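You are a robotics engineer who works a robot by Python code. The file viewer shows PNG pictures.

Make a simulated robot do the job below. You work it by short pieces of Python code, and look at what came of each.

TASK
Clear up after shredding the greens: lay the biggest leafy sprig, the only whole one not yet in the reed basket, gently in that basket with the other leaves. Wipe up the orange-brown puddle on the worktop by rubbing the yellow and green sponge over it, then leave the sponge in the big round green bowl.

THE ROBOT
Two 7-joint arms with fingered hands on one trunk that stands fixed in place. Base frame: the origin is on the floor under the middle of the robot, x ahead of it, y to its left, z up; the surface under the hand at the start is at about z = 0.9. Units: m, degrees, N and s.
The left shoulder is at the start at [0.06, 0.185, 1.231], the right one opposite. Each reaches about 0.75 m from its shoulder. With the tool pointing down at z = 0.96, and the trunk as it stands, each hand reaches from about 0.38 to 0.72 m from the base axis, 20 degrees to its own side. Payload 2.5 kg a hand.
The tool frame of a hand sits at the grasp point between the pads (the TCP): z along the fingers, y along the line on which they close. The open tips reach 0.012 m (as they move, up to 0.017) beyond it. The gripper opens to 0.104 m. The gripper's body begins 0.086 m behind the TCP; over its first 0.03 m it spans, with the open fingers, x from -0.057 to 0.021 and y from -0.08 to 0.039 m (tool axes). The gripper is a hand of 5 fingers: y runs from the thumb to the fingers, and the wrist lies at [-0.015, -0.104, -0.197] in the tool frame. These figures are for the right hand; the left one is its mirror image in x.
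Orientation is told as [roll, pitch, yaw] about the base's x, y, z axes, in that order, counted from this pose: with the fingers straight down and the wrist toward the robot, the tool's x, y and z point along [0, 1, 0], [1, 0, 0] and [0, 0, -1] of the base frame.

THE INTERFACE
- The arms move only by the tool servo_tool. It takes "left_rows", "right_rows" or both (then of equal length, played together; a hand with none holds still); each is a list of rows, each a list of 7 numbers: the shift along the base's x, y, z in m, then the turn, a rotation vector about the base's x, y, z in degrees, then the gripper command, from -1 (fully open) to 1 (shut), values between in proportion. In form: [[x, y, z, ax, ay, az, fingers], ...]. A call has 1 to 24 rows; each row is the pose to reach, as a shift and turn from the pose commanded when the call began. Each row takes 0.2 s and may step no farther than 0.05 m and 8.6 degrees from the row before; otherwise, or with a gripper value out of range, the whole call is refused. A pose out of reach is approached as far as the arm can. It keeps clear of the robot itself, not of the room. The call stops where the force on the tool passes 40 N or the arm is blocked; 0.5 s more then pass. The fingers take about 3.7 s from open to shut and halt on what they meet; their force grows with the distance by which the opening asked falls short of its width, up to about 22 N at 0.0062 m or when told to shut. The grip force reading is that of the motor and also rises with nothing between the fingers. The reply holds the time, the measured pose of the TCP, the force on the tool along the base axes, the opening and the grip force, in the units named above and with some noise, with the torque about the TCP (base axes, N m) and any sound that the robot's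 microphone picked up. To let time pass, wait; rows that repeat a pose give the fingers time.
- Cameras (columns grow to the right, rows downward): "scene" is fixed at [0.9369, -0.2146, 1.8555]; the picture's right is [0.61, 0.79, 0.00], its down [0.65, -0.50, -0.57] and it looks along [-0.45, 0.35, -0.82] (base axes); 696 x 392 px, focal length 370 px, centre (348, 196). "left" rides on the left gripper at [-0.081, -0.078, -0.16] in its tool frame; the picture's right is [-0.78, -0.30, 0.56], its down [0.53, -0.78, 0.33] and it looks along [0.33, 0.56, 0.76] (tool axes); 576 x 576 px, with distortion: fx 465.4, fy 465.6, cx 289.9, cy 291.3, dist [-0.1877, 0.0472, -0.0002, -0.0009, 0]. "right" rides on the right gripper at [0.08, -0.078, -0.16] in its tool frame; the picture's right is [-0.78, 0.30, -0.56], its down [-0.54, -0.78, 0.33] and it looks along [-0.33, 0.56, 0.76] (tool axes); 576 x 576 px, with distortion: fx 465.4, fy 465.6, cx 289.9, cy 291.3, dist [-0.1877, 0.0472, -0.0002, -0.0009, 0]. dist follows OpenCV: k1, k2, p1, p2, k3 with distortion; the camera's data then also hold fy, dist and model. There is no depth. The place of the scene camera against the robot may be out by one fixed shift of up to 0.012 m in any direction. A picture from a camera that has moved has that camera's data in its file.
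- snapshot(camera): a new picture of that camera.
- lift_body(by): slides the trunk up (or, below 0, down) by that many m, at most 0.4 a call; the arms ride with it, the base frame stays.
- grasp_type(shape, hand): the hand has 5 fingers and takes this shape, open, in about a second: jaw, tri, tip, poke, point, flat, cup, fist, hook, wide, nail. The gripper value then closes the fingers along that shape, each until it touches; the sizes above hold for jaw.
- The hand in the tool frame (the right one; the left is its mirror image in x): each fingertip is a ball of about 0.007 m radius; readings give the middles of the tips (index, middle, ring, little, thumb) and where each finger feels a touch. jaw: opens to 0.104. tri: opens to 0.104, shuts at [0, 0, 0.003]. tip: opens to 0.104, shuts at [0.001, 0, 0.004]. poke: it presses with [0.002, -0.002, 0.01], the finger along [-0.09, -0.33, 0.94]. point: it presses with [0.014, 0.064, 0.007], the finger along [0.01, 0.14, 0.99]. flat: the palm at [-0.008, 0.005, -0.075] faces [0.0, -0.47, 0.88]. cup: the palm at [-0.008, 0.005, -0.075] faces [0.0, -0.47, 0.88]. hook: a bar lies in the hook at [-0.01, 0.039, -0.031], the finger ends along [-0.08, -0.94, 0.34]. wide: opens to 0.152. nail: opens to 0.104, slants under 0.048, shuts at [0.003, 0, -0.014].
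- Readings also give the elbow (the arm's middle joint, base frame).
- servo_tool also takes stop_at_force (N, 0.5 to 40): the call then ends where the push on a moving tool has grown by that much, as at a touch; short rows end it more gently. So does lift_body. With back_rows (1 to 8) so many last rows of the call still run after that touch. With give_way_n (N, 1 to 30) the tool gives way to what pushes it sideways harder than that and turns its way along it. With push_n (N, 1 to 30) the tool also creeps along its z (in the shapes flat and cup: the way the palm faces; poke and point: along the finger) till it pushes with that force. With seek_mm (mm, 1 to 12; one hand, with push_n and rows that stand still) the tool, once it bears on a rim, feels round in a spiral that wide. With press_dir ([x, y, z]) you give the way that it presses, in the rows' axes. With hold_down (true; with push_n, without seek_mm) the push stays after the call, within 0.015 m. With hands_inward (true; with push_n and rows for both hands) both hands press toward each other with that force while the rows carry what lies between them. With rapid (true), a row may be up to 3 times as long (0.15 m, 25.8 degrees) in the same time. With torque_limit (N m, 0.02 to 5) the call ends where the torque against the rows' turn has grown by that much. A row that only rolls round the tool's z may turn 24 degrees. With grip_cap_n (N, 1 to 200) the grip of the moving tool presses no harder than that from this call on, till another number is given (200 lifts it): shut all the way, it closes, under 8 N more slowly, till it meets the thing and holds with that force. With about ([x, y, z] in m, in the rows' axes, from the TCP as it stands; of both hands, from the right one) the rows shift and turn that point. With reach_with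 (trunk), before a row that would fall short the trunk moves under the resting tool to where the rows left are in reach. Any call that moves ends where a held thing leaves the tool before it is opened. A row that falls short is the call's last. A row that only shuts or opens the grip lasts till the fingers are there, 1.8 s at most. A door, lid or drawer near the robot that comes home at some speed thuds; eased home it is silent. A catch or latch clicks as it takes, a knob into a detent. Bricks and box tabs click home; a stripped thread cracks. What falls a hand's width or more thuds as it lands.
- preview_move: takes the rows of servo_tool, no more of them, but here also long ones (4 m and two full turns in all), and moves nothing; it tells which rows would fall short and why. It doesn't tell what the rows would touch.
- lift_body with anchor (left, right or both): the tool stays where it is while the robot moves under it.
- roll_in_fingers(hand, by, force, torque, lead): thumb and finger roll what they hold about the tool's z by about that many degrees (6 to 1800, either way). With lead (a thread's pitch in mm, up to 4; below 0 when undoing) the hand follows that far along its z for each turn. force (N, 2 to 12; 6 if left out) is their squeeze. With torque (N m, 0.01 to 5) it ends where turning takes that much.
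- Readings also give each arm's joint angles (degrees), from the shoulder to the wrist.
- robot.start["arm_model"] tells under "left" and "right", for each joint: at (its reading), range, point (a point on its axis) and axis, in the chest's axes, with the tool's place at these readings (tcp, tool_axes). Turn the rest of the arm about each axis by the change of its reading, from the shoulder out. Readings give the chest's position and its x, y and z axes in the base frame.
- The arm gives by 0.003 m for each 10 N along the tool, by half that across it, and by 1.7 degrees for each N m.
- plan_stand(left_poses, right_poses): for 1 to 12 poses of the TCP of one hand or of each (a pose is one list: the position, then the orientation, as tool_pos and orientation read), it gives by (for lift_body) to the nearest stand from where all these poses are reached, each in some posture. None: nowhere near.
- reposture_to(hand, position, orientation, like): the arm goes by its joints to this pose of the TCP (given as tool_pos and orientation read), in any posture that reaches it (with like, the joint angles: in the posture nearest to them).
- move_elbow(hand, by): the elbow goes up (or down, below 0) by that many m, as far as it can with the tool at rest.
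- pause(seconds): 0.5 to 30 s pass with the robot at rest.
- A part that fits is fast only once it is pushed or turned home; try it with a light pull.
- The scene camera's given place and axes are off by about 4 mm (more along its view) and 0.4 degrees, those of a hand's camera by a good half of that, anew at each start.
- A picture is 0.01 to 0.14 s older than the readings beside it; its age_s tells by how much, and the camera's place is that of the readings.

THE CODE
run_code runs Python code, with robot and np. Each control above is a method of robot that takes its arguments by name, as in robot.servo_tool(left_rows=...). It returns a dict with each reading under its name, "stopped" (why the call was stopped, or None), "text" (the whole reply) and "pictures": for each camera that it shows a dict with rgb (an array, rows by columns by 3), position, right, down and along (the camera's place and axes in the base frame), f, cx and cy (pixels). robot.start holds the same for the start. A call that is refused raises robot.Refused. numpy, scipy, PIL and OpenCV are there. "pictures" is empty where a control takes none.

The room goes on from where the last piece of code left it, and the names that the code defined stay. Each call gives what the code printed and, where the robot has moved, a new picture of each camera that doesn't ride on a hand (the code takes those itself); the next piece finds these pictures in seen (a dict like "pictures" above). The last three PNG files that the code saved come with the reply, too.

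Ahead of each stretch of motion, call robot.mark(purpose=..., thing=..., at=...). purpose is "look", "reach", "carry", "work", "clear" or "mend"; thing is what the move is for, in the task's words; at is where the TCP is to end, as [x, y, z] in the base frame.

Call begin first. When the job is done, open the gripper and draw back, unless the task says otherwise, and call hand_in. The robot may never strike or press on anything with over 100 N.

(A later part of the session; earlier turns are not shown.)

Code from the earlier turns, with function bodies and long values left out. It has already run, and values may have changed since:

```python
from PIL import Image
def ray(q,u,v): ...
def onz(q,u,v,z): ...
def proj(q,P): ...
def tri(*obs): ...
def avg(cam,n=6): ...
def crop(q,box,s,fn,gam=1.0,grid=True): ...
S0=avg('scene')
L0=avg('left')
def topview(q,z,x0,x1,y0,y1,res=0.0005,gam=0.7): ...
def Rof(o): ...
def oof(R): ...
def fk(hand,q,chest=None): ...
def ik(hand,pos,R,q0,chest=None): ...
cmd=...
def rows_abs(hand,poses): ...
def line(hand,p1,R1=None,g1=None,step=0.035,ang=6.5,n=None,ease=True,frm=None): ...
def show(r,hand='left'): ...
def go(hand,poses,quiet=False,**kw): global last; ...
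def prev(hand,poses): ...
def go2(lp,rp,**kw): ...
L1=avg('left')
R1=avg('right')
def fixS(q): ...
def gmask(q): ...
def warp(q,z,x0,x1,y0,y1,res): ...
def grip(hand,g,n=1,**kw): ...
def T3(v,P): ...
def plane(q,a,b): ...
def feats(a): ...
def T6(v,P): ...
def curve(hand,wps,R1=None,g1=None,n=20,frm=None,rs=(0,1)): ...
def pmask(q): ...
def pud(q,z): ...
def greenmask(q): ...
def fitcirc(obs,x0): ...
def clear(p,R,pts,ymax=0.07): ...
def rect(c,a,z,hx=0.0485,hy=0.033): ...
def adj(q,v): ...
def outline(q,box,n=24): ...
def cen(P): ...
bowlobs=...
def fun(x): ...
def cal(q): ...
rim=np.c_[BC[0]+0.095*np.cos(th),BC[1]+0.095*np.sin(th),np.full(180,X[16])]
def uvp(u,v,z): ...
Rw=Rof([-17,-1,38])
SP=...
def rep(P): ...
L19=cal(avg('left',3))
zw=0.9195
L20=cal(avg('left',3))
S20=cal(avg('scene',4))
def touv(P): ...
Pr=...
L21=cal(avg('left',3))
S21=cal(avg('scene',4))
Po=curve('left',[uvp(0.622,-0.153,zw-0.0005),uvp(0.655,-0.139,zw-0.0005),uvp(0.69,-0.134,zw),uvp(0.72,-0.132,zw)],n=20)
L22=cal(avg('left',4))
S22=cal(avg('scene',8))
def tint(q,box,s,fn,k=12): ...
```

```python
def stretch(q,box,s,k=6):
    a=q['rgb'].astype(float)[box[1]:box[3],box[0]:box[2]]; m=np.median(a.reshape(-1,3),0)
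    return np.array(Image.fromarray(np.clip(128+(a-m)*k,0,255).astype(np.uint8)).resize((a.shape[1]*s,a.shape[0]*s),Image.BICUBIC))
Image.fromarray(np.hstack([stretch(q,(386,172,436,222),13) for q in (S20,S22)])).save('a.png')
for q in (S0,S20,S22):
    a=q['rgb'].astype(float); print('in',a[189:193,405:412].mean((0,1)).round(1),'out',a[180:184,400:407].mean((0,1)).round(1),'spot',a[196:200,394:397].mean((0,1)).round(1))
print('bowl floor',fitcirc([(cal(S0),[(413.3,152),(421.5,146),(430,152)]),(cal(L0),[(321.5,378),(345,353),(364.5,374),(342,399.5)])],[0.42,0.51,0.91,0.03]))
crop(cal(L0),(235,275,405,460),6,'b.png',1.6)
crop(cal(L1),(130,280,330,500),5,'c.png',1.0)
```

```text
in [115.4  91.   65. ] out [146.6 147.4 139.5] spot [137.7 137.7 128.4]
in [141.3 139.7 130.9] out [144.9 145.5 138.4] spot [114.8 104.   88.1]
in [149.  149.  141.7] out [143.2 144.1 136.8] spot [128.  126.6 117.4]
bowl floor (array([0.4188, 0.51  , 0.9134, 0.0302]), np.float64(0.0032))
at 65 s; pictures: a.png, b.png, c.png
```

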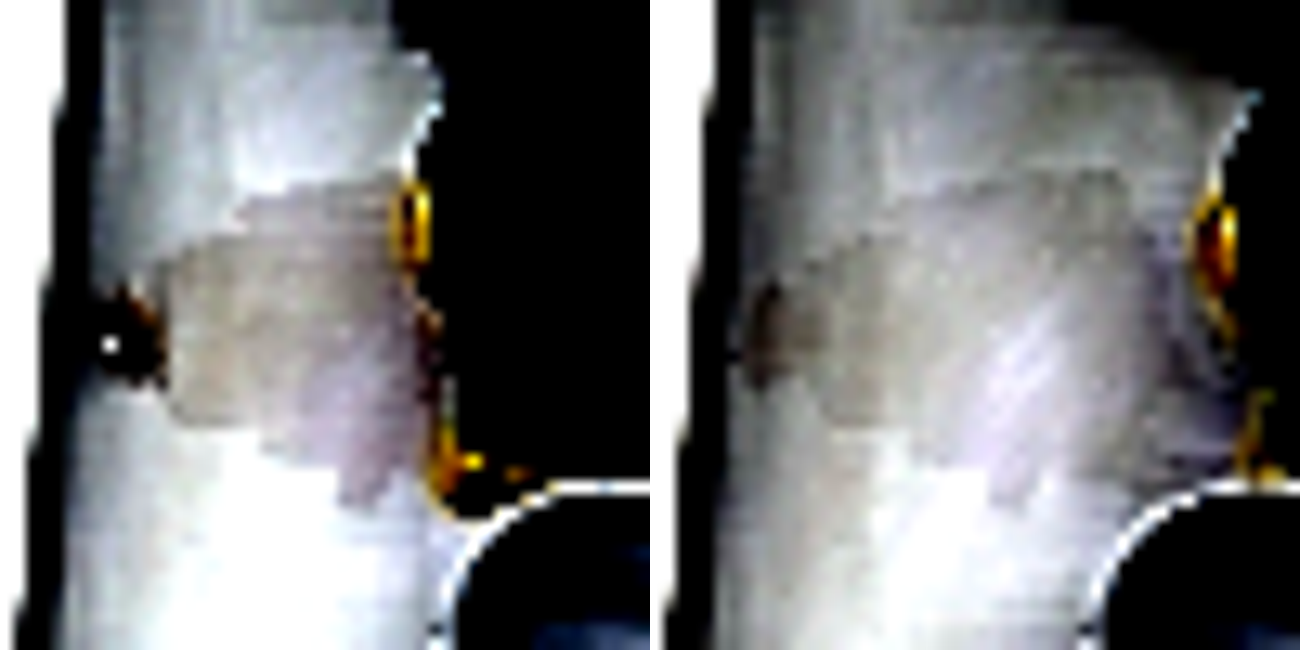

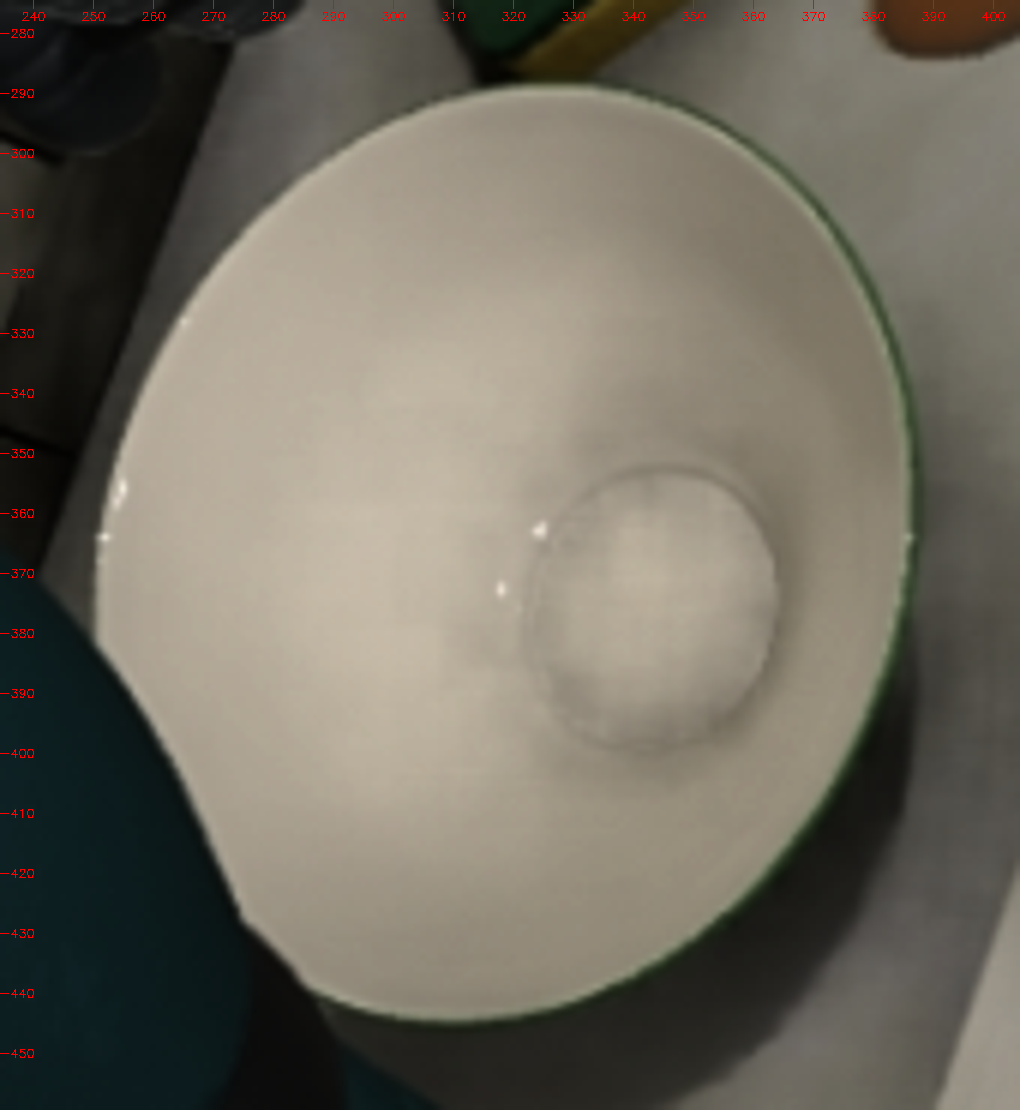

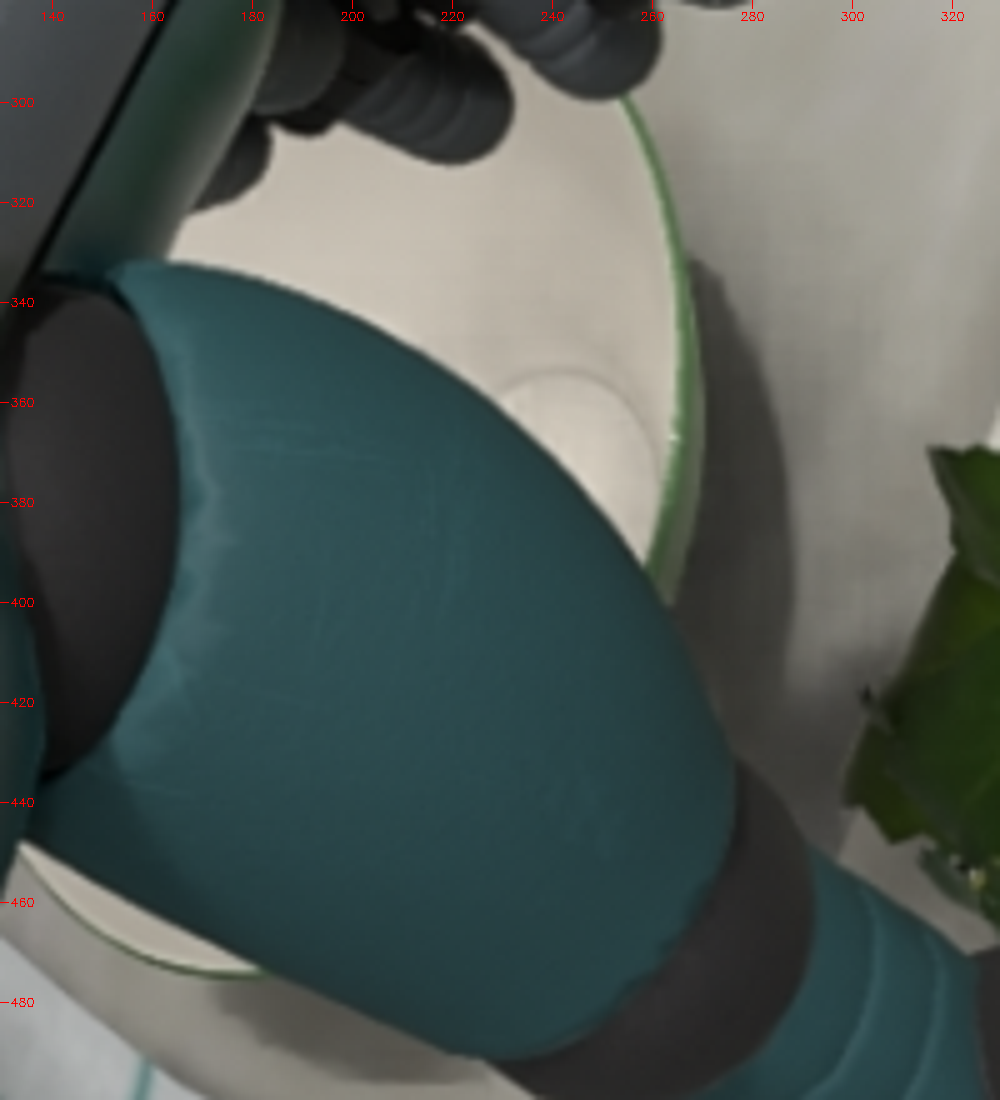

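```python
z2=0.9188
robot.mark(purpose='work',thing='orange-brown puddle',at=uvp(0.71,-0.133,z2).round(3).tolist())
Pr=curve('left',[uvp(0.67,-0.128,z2),uvp(0.622,-0.123,z2),uvp(0.604,-0.127,z2),uvp(0.601,-0.145,z2),uvp(0.601,-0.170,z2)],n=22)
r=go('left',Pr)
if not r['stopped']:
    Po=curve('left',[uvp(0.622,-0.154,z2),uvp(0.655,-0.139,z2),uvp(0.685,-0.134,z2),uvp(0.71,-0.133,z2)],n=18)
    r=go('left',Po)
L23=cal(avg('left',4));S23=cal(avg('scene',8))
crop(S23,(360,105,490,250),8,'a.png',0.7)
crop(L23,(0,0,576,576),2,'b.png',0.7)
Image.fromarray(np.hstack([stretch(q,(386,172,436,222),13) for q in (S22,S23)])).save('c.png')
```

```text
stopped None t 69.6 {'tool_pos': [0.5444, 0.3065, 0.9215], 'orientation': [-16.8, -0.9, 38.4], 'ft_force': [-1.0, 1.3, 4.0], 'torque': [-0.01, 0.03, -0.01], 'gripper_width': 0.0356, 'grip_force': 5.8, 'shape': 'wide', 'fingertips': [[-0.0052, 0.0237, 0.0037], [0.0103, 0.0241, 0.0035], [0.0284, 0.0194, 0.0013], [0.0431, 0.0202, -0.0121], [-0.0009, -0.0263, 0.0027]], 'joint angles': [45.0, 57.0, -53.7, 93.1, 34.0, -61.3, 82.2], 'elbow': [0.1805, 0.4014, 1.122], "joints allow a turn about the tool's z of": [40.0, -100.0]} chest [0.0026, 0.001, 1.2272]
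stopped None t 73.5 {'tool_pos': [0.5958, 0.408, 0.9223], 'orientation': [-17.0, -1.0, 38.2], 'ft_force': [-0.4, -1.4, 1.8], 'torque': [-0.04, 0.01, 0.02], 'gripper_width': 0.0356, 'grip_force': 6.3, 'shape': 'wide', 'fingertips': [[-0.0052, 0.0237, 0.0037], [0.0103, 0.0241, 0.0035], [0.0284, 0.0194, 0.0013], [0.0431, 0.0202, -0.0121], [-0.0019, -0.0276, 0.0024]], 'joint angles': [54.2, 52.9, -54.0, 61.3, 51.3, -47.3, 54.0], 'elbow': [0.2085, 0.391, 1.1349], "joints allow a turn about the tool's z of": [20.0, -50.0]} chest [0.004, -0.0005, 1.2277]
at 74 s; pictures: scene, a.png, b.png, c.png
```

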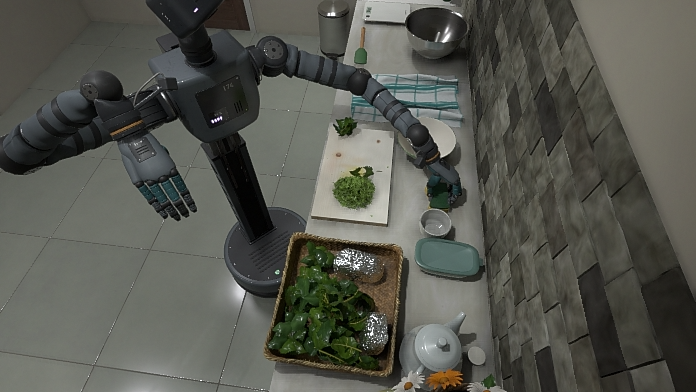

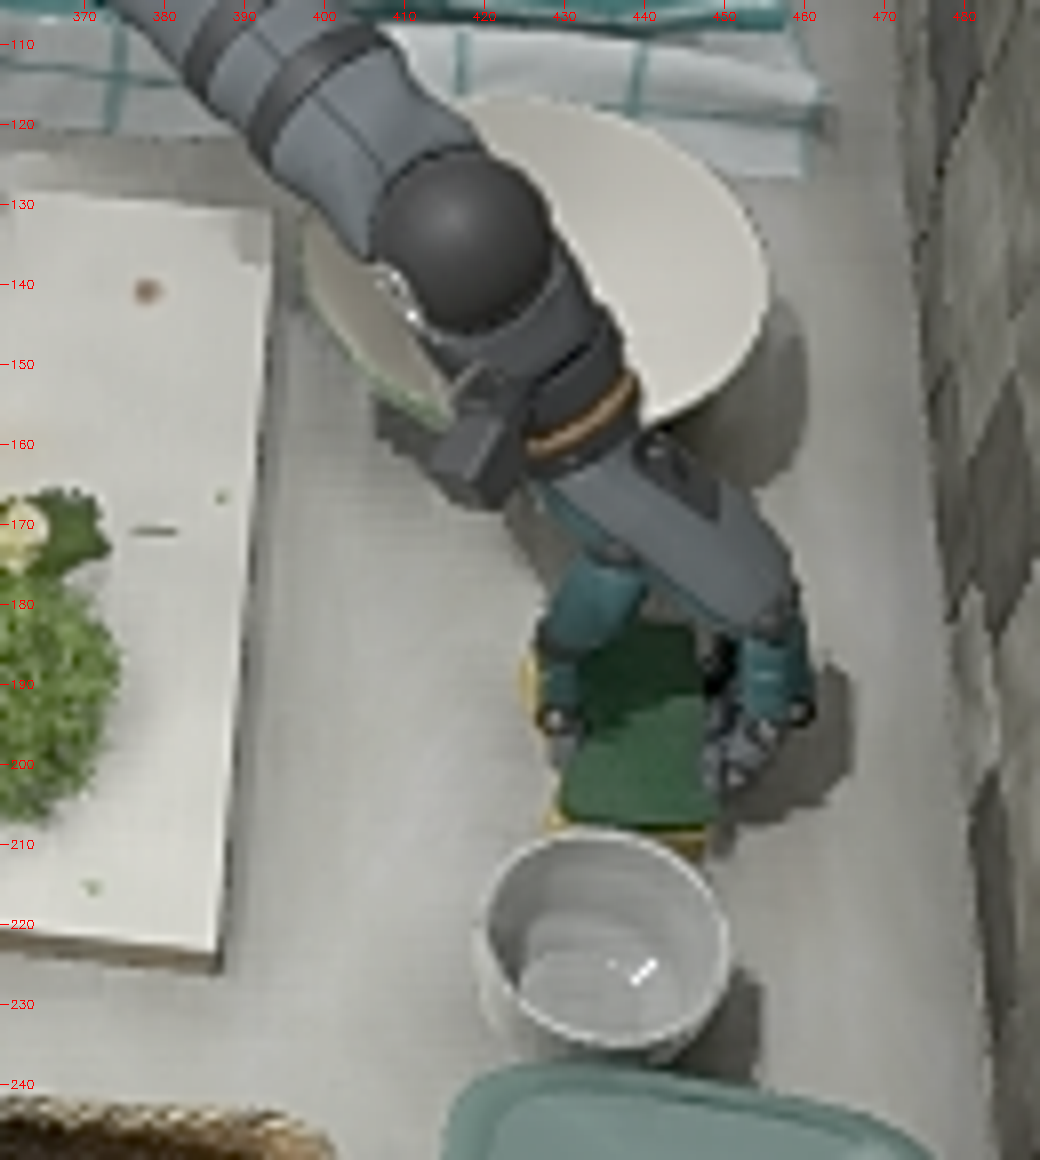

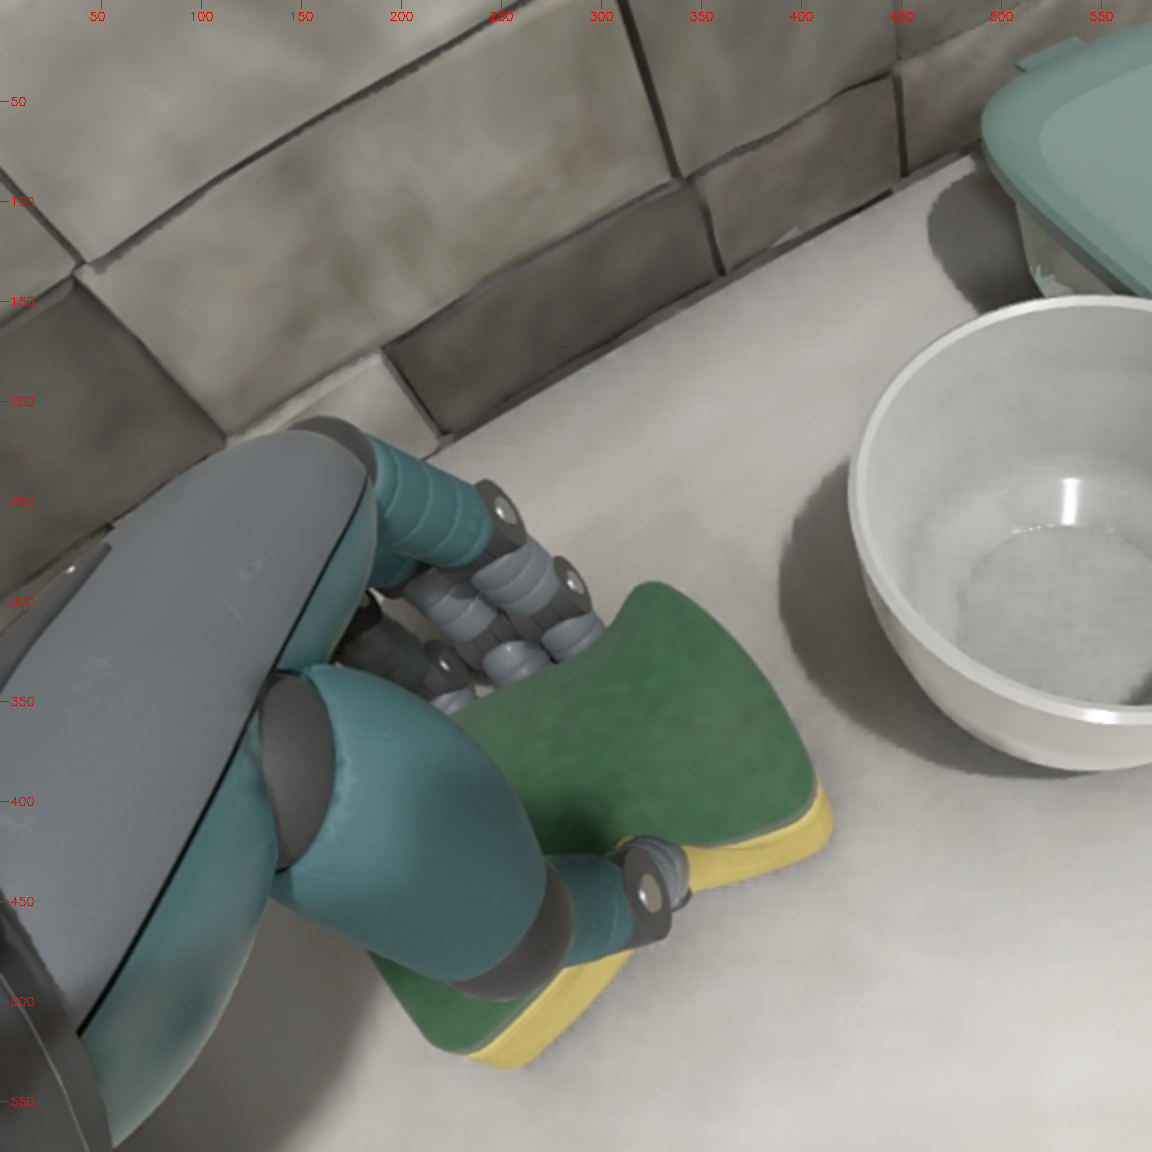

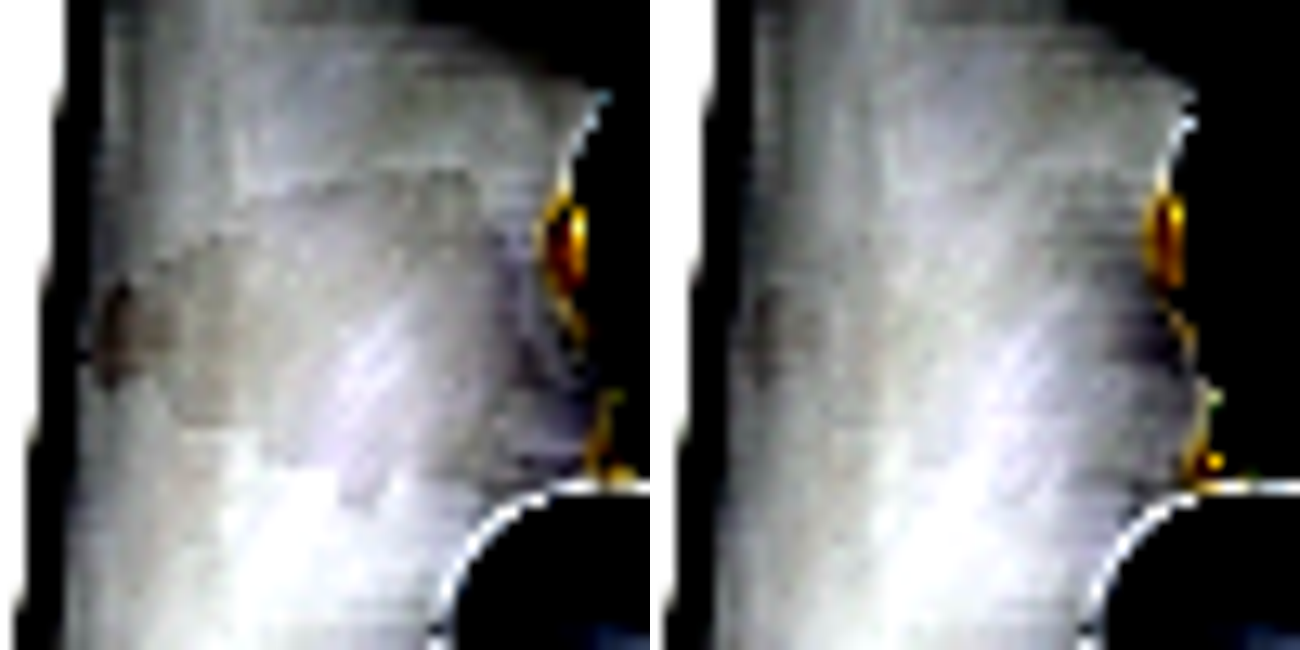

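```python
B=uvp(0.659,0.054,0.962)
Pb=curve('left',[uvp(0.71,-0.131,0.975),uvp(0.705,-0.105,1.035),uvp(0.685,-0.03,1.058),uvp(0.664,0.04,1.04),uvp(0.659,0.054,0.99)],n=17)
print(prev('left',Pb+[(B-[0,0,0.015],Rw,1)]))
for p,R,g in Pb:
    s=SP@R.T+p; e=np.concatenate([np.linspace(s[i],s[(i+1)%6],8) for i in range(6)])
    print(p.round(3),clear(p,R,rim,0.05).min(),np.linalg.norm(e[:,None]-rim[None],axis=2).min().round(3))
robot.mark(purpose='carry',thing='yellow and green sponge',at=B.round(3).tolist())
r=go('left',Pb)
L24=cal(avg('left',4));S24=cal(avg('scene',8))
crop(S24,(360,85,490,250),7,'a.png',0.7)
crop(L24,(0,0,576,576),2,'b.png',0.8)
Image.fromarray(stretch(S24,(386,168,476,228),12)).save('c.png')
```

```text
every row is in reach
left fingertips at the last pose, as now bent (base frame): [[0.45, 0.515, 0.947], [0.441, 0.527, 0.942], [0.427, 0.538, 0.94], [0.416, 0.552, 0.948], [0.408, 0.486, 0.946]]
[0.596 0.408 0.928] 0.016 0.098
[0.596 0.408 0.941] 0.02 0.087
[0.595 0.409 0.957] 0.032 0.073
[0.595 0.409 0.976] 0.048 0.06
[0.591 0.412 0.998] 0.05 0.045
[0.582 0.418 1.022] 0.046 0.034
[0.57  0.426 1.037] 0.043 0.031
[0.552 0.437 1.048] 0.043 0.035
[0.528 0.45  1.055] 0.05 0.043
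[0.505 0.463 1.058] 0.053 0.045
[0.481 0.476 1.056] 0.053 0.042
[0.459 0.489 1.05 ] 0.051 0.037
[0.444 0.497 1.042] 0.046 0.039
[0.436 0.5   1.032] 0.038 0.039
[0.431 0.503 1.016] 0.028 0.039
[0.428 0.504 1.001] 0.024 0.041
[0.428 0.504 0.99 ] 0.022 0.044
stopped None t 77.9 {'tool_pos': [0.4284, 0.5055, 0.9929], 'orientation': [-17.0, -1.0, 38.3], 'ft_force': [0.5, -0.2, -0.8], 'torque': [0.01, -0.01, 0.02], 'gripper_width': 0.0354, 'grip_force': 5.6, 'shape': 'wide', 'fingertips': [[-0.0052, 0.0237, 0.0037], [0.0103, 0.0241, 0.0035], [0.0284, 0.0194, 0.0013], [0.0431, 0.0202, -0.0121], [-0.0014, -0.027, 0.0026]], 'joint angles': [43.0, 97.6, -60.2, 92.3, 79.4, -33.4, 49.4], 'elbow': [0.0568, 0.4558, 1.248], "joints allow a turn about the tool's z of": [10.0, -120.0]} chest [0.003, 0.0016, 1.2289]
at 78 s; pictures: scene, a.png, b.png, c.png
```

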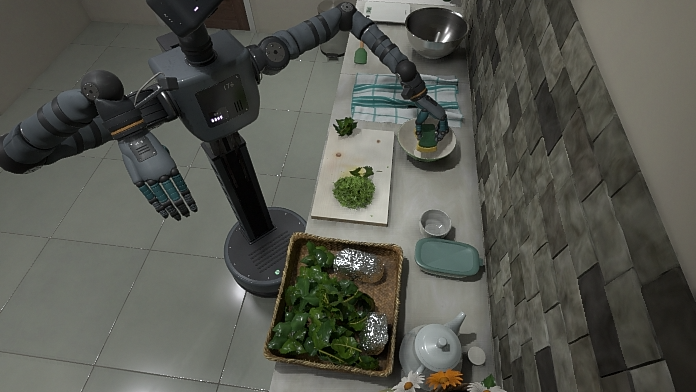

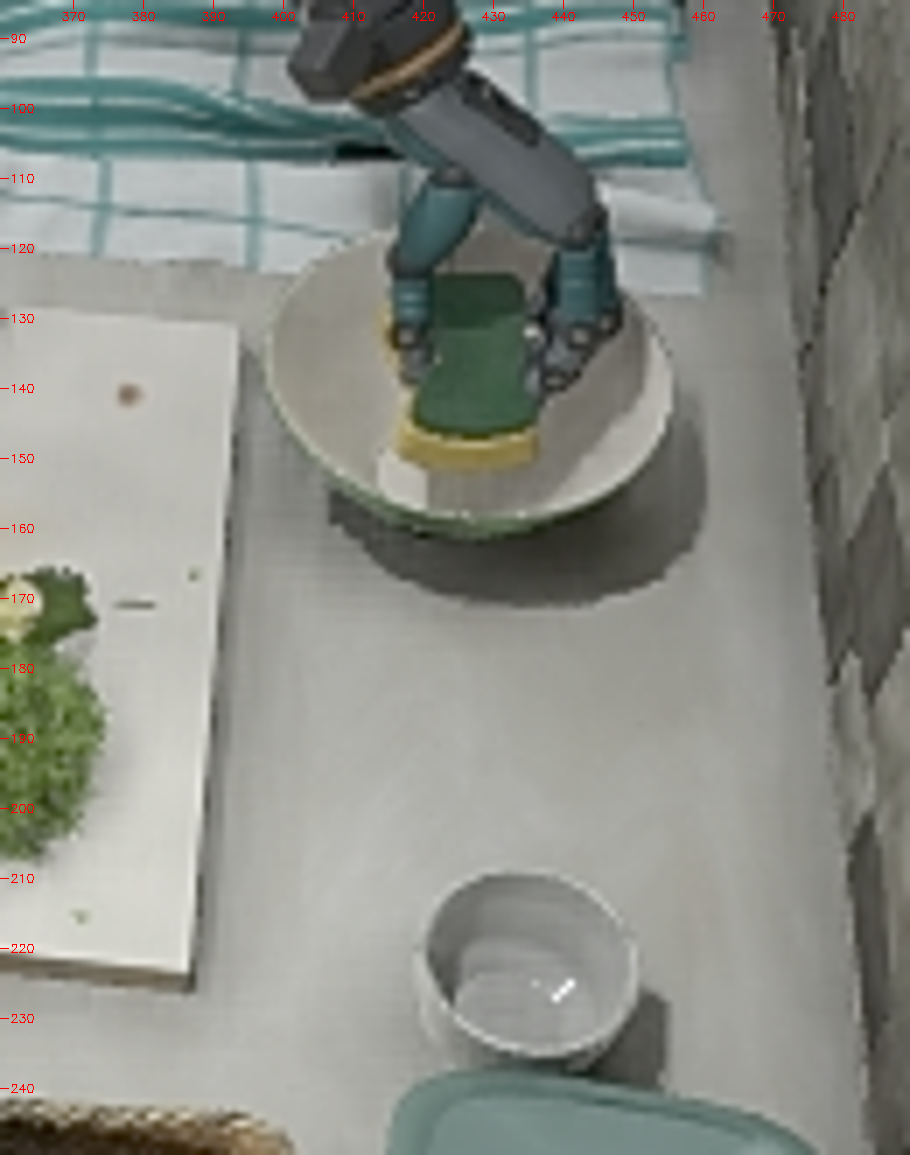

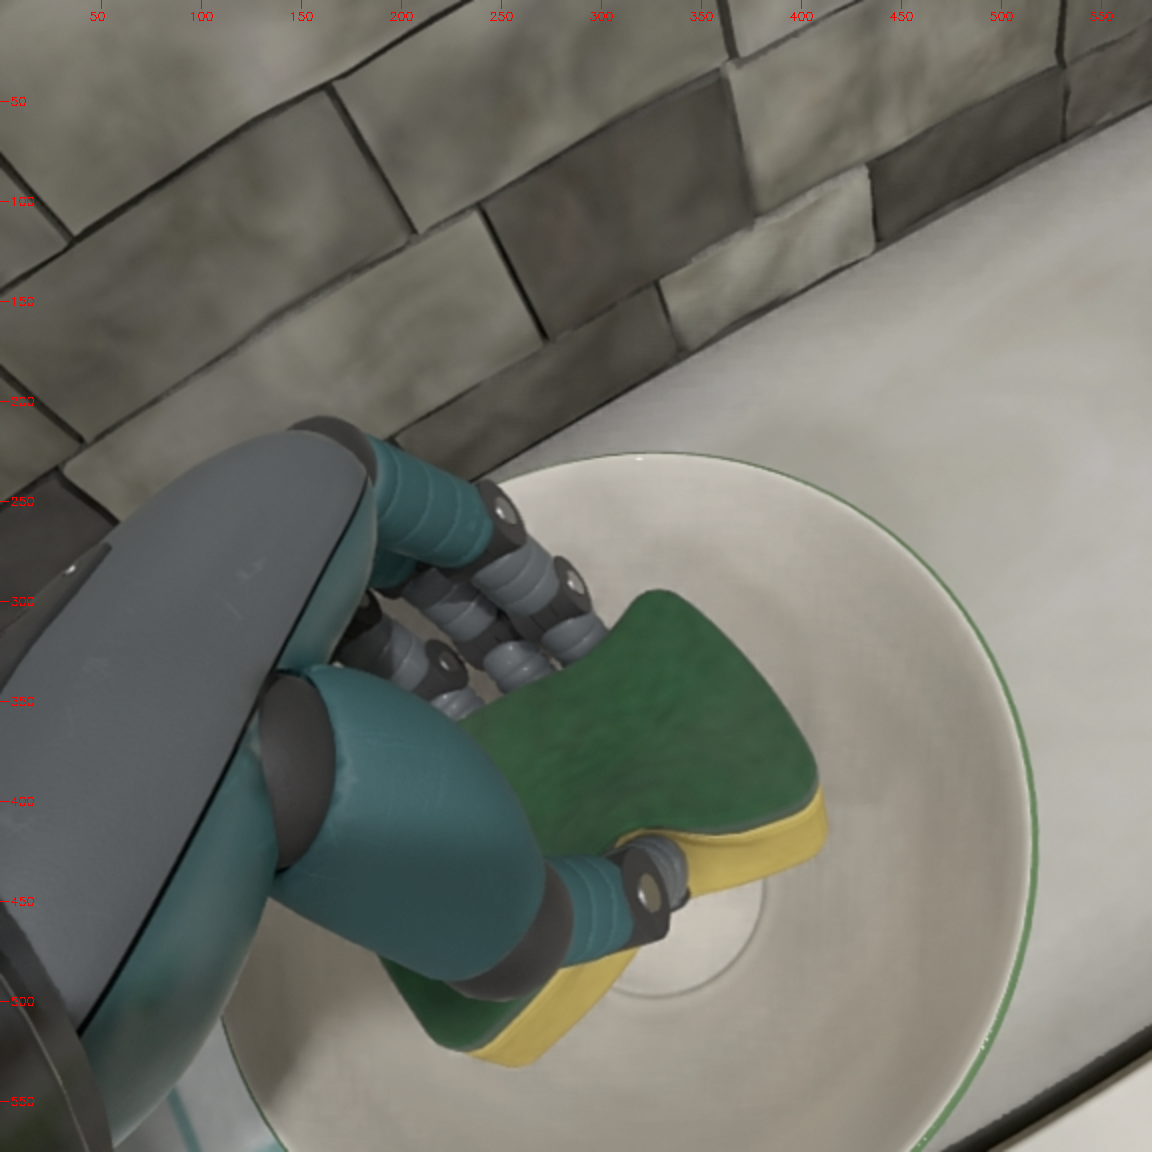

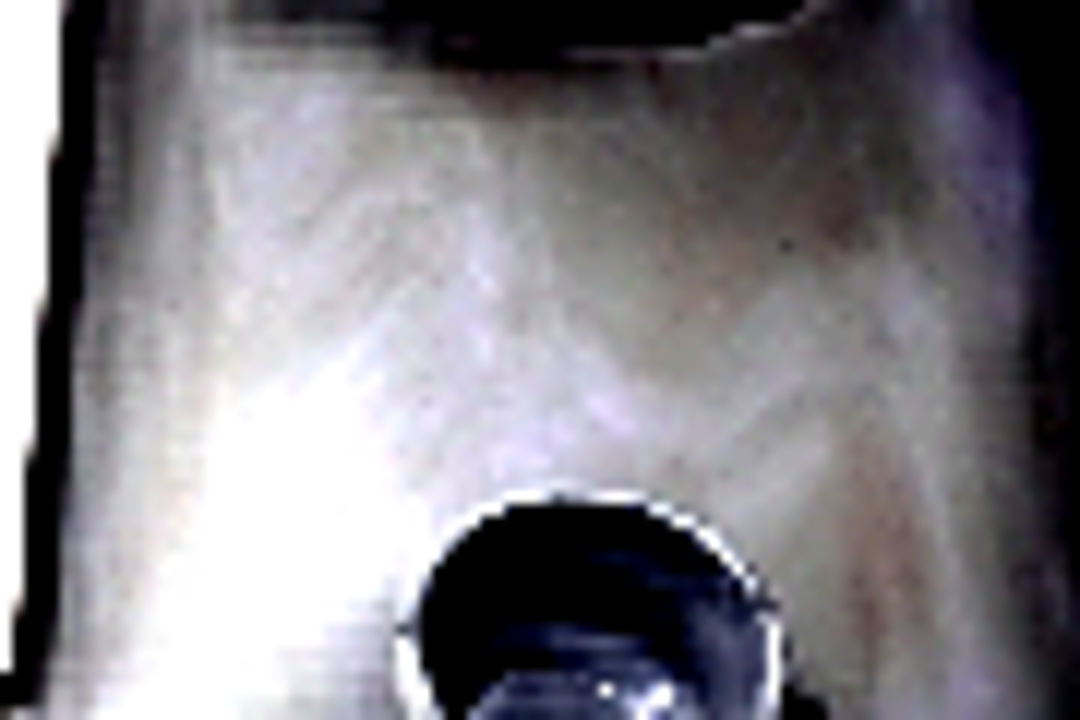

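```python
print('bowl',fitcirc([(cal(S0),bowlobs[0][1]),(L24,[(330,226),(430,255),(500,335),(519,420),(505,500),(465,572),(112,515),(140,572)])],[0.42,0.51,0.985,0.095]))
P=line('left',B-[0,0,0.008],n=8,ease=False)
r=go('left',P,stop_at_force=1.8)
L25=cal(avg('left',4));S25=cal(avg('scene',4))
crop(S25,(360,85,490,250),7,'a.png',0.7)
crop(L25,(0,0,576,576),2,'b.png',0.8)
```

```text
bowl (array([0.4166, 0.5119, 0.9874, 0.0936]), np.float64(0.0015))
stopped None t 80.2 {'tool_pos': [0.4292, 0.5051, 0.9548], 'orientation': [-17.0, -1.0, 38.3], 'ft_force': [0.0, 1.8, 0.3], 'torque': [-0.02, 0.01, 0.0], 'gripper_width': 0.0354, 'grip_force': 5.4, 'shape': 'wide', 'fingertips': [[-0.0052, 0.0237, 0.0037], [0.0103, 0.0241, 0.0035], [0.0284, 0.0194, 0.0013], [0.0431, 0.0202, -0.0121], [-0.0014, -0.027, 0.0026]], 'joint angles': [40.1, 94.8, -63.4, 90.3, 75.2, -27.6, 53.1], 'elbow': [0.066, 0.4551, 1.2385], "joints allow a turn about the tool's z of": [0.0, -120.0]} chest [0.0029, 0.0016, 1.2289]
at 80 s; pictures: scene, a.png, b.png
```

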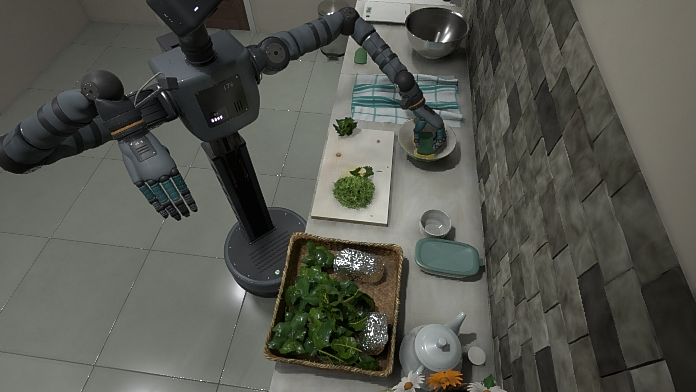

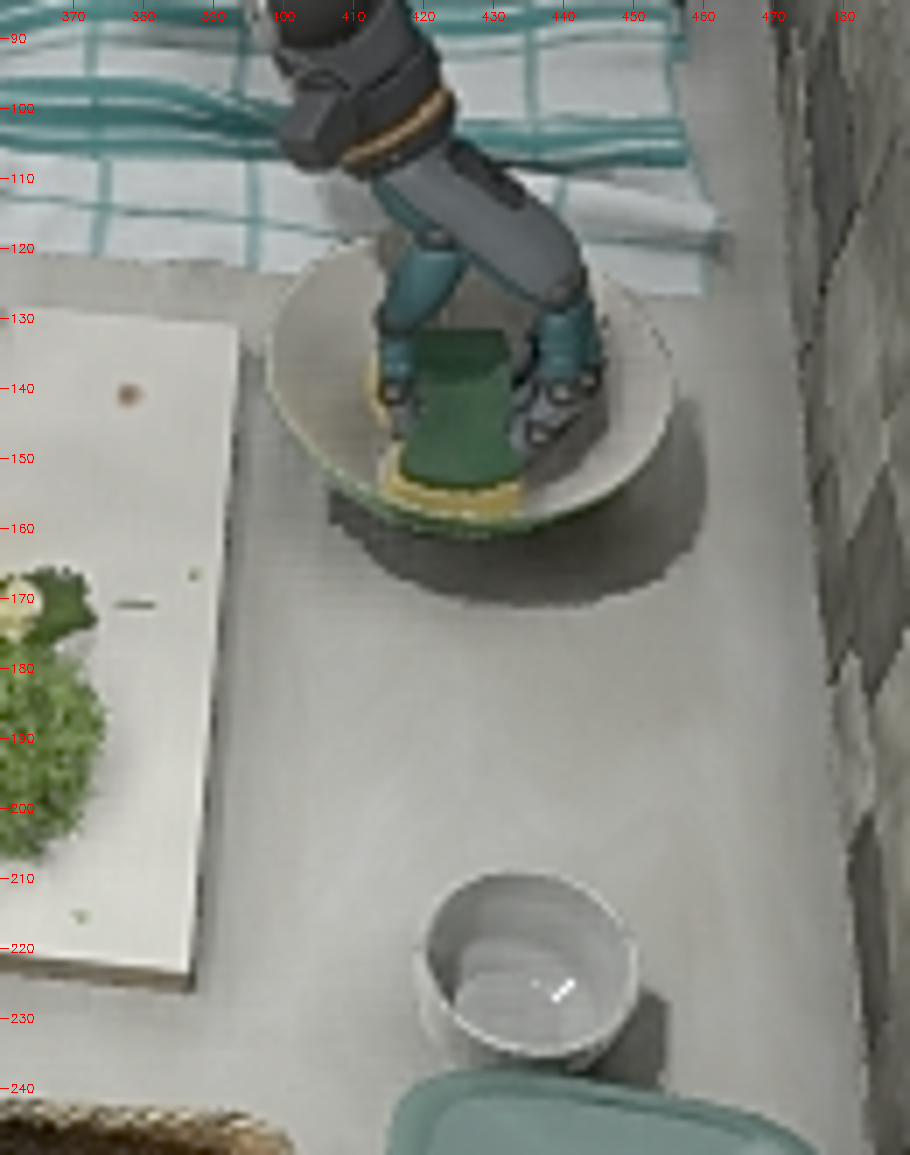

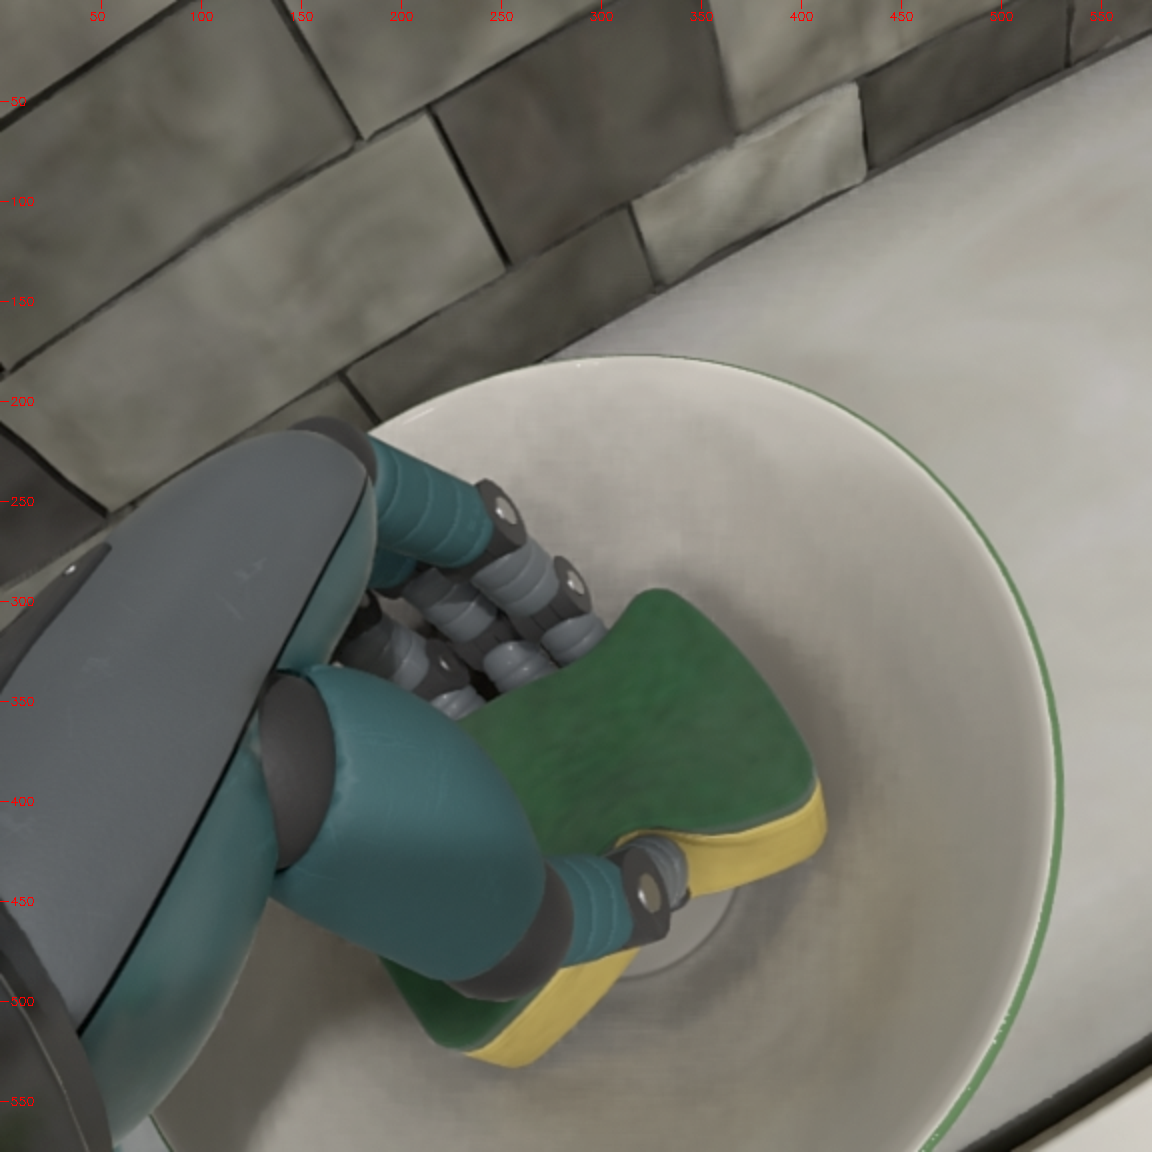

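```python
p0,R,_=cmd['left']
robot.mark(purpose='clear',thing='yellow and green sponge',at=[0.36,0.47,1.16])
P=[(p0+np.array([-0.003,-0.002,0.0])*s,R,g) for s,g in [(0.25,0.38),(0.5,0.22),(0.75,0.06),(1,-0.06)]]
r=go('left',P)
L26=cal(avg('left',4));S26=cal(avg('scene',4))
crop(S26,(360,85,490,250),7,'a.png',0.7)
crop(L26,(0,0,576,576),2,'b.png',0.8)
```

```text
stopped None t 82.2 {'tool_pos': [0.4256, 0.5018, 0.957], 'orientation': [-17.0, -1.0, 38.3], 'ft_force': [-0.1, 0.0, 0.6], 'torque': [0.03, -0.03, 0.02], 'gripper_width': 0.0818, 'grip_force': 0.2, 'shape': 'wide', 'fingertips': [[-0.0055, 0.0469, 0.004], [0.0114, 0.0464, 0.0037], [0.0277, 0.0476, -0.0003], [0.0431, 0.0488, -0.0146], [0.0014, -0.0472, 0.0032]], 'joint angles': [39.9, 95.6, -63.7, 91.5, 74.4, -27.3, 54.3], 'elbow': [0.061, 0.4558, 1.2419], "joints allow a turn about the tool's z of": [0.0, -120.0]} chest [0.0029, 0.0015, 1.2289]
at 82 s; pictures: scene, a.png, b.png
```

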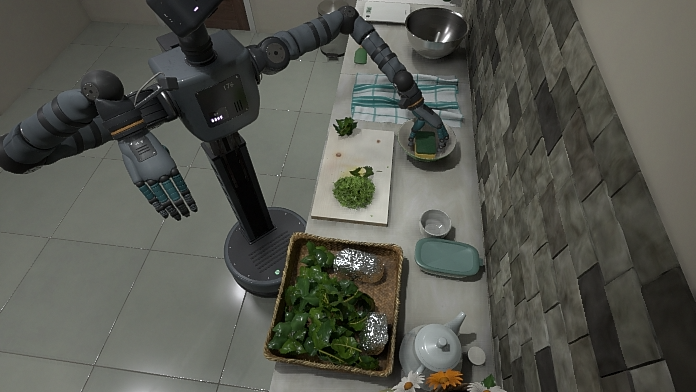

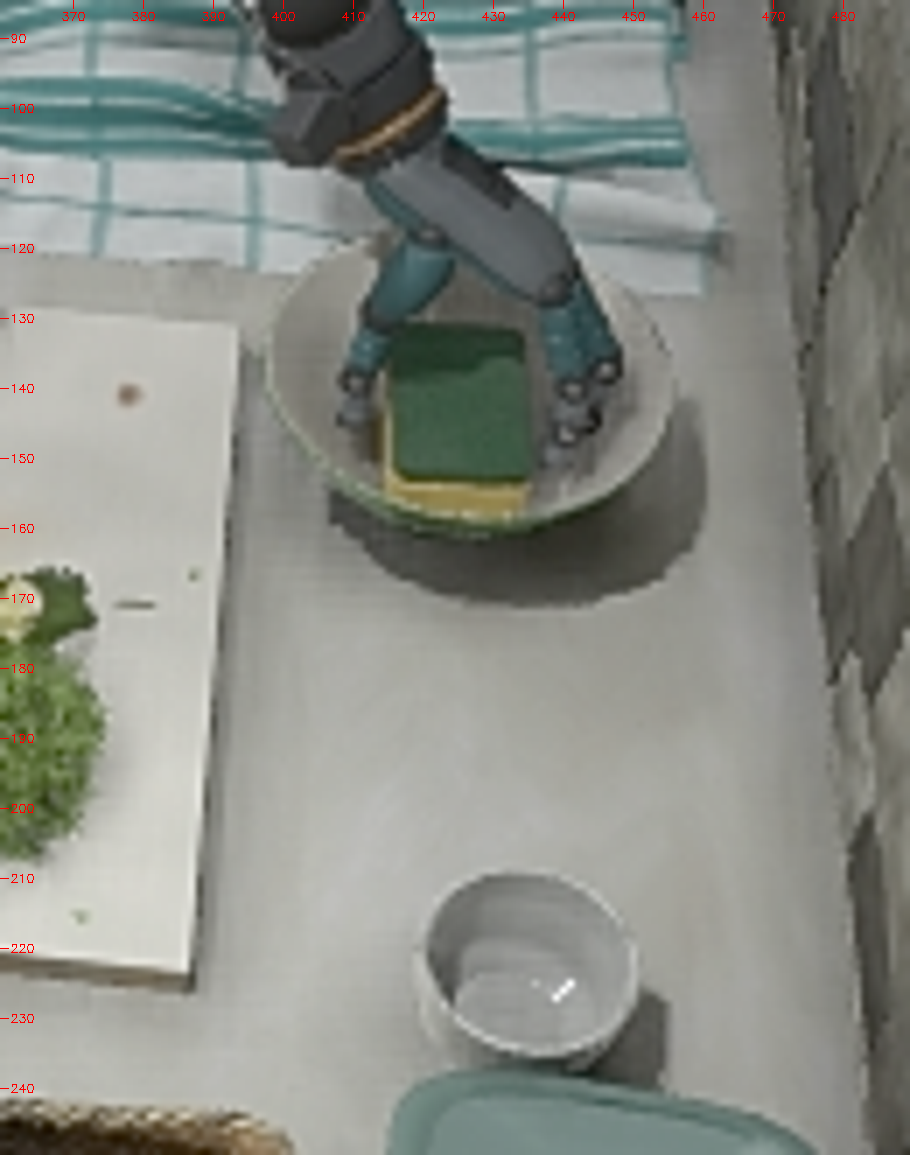

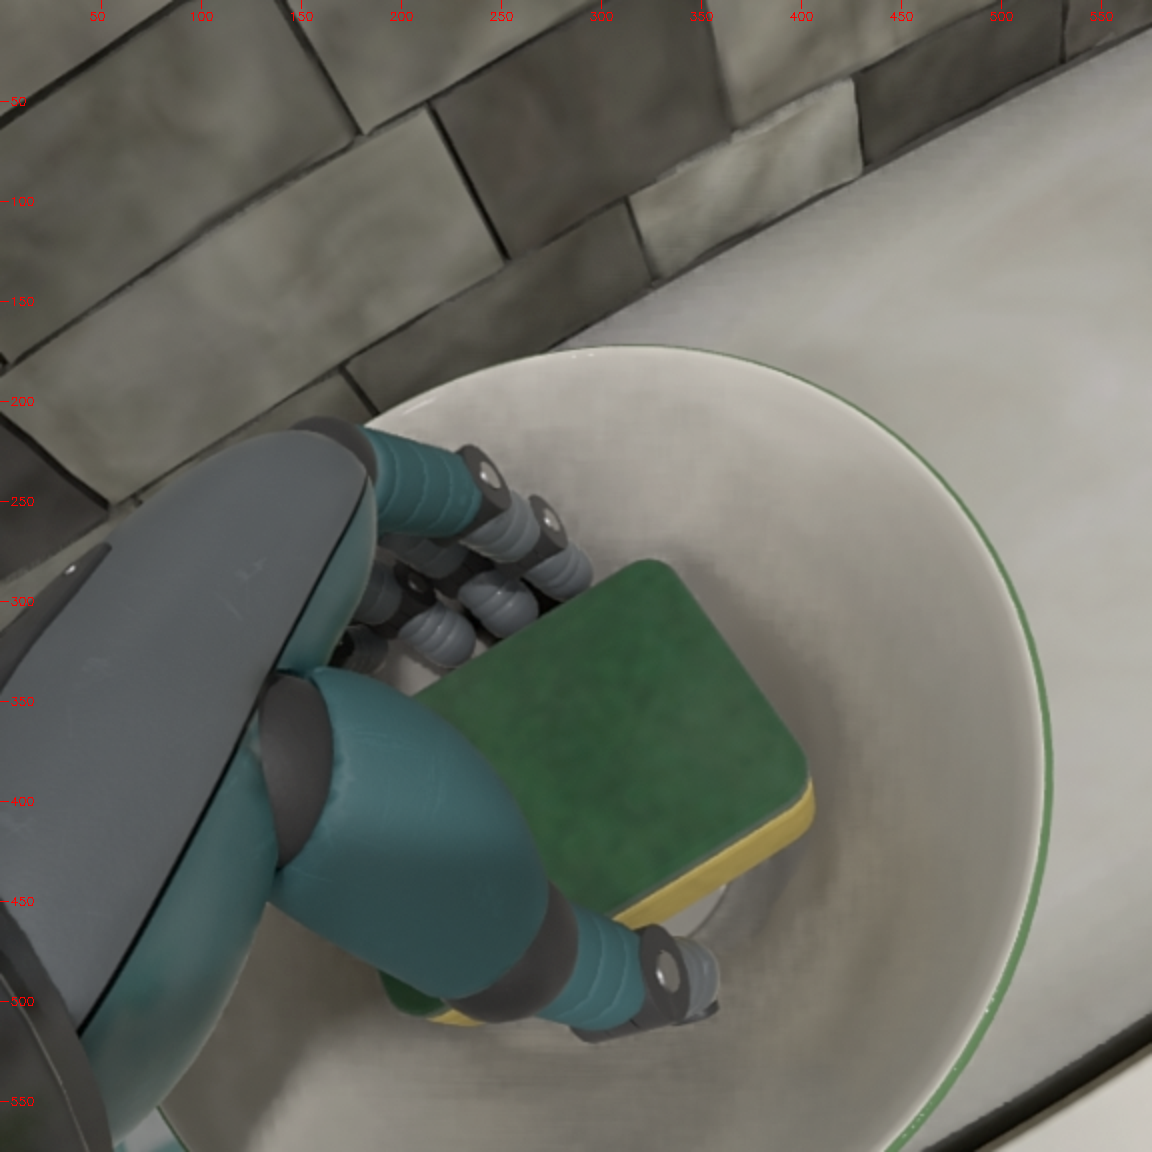

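```python
p0,R,g=cmd['left']
E=[0.37,0.44,1.19]
P=curve('left',[p0+[0,0,0.05],p0+[-0.01,-0.012,0.12],E],Rof([-8,0,25]),n=11,rs=(0.3,1))
P=[(p,R_,float(np.interp(p[2],[0.955,0.985,1.03,1.16],[-0.08,-0.15,-0.35,-1]))) for p,R_,_ in P]
t=prev('left',P);print(t)
if t.startswith('every'):
    robot.mark(purpose='clear',thing='yellow and green sponge',at=E)
    r=go('left',P)
L27=cal(avg('left',4));S27=cal(avg('scene',8));R27=avg('right',4)
crop(S0,(255,60,505,392),3,'t0.png',0.7);crop(S27,(255,60,505,392),3,'t1.png',0.7)
crop(R1,(0,0,280,280),3,'t2.png',0.6);crop(R27,(0,0,280,280),3,'t3.png',0.6)
Image.fromarray(np.hstack([np.array(Image.open(f)) for f in('t0.png','t1.png')])).save('a.png')
Image.fromarray(np.hstack([np.array(Image.open(f)) for f in('t2.png','t3.png')])).save('b.png')
crop(L27,(0,0,576,576),2,'c.png',0.8)
```

```text
every row is in reach
left fingertips at the last pose, as now bent (base frame): [[0.415, 0.454, 1.189], [0.408, 0.47, 1.186], [0.402, 0.486, 1.188], [0.395, 0.502, 1.201], [0.326, 0.421, 1.189]]
stopped None t 84.8 {'tool_pos': [0.3719, 0.4408, 1.1925], 'orientation': [-7.9, 0.0, 25.2], 'ft_force': [0.6, 0.2, 0.3], 'torque': [0.02, 0.0, 0.02], 'gripper_width': 0.1508, 'grip_force': 0.1, 'shape': 'wide', 'fingertips': [[-0.006, 0.0816, -0.0148], [0.0113, 0.0828, -0.0129], [0.0273, 0.0843, -0.0166], [0.0463, 0.0781, -0.0376], [-0.0009, -0.083, -0.0133]], 'joint angles': [54.8, 103.0, -26.8, 104.4, 91.0, -80.3, 34.9], 'elbow': [0.0266, 0.4502, 1.2695], "joints allow a turn about the tool's z of": [90.0, -30.0]} chest [0.0013, 0.0014, 1.2289]
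at 85 s; pictures: scene, a.png, b.png, c.png
```

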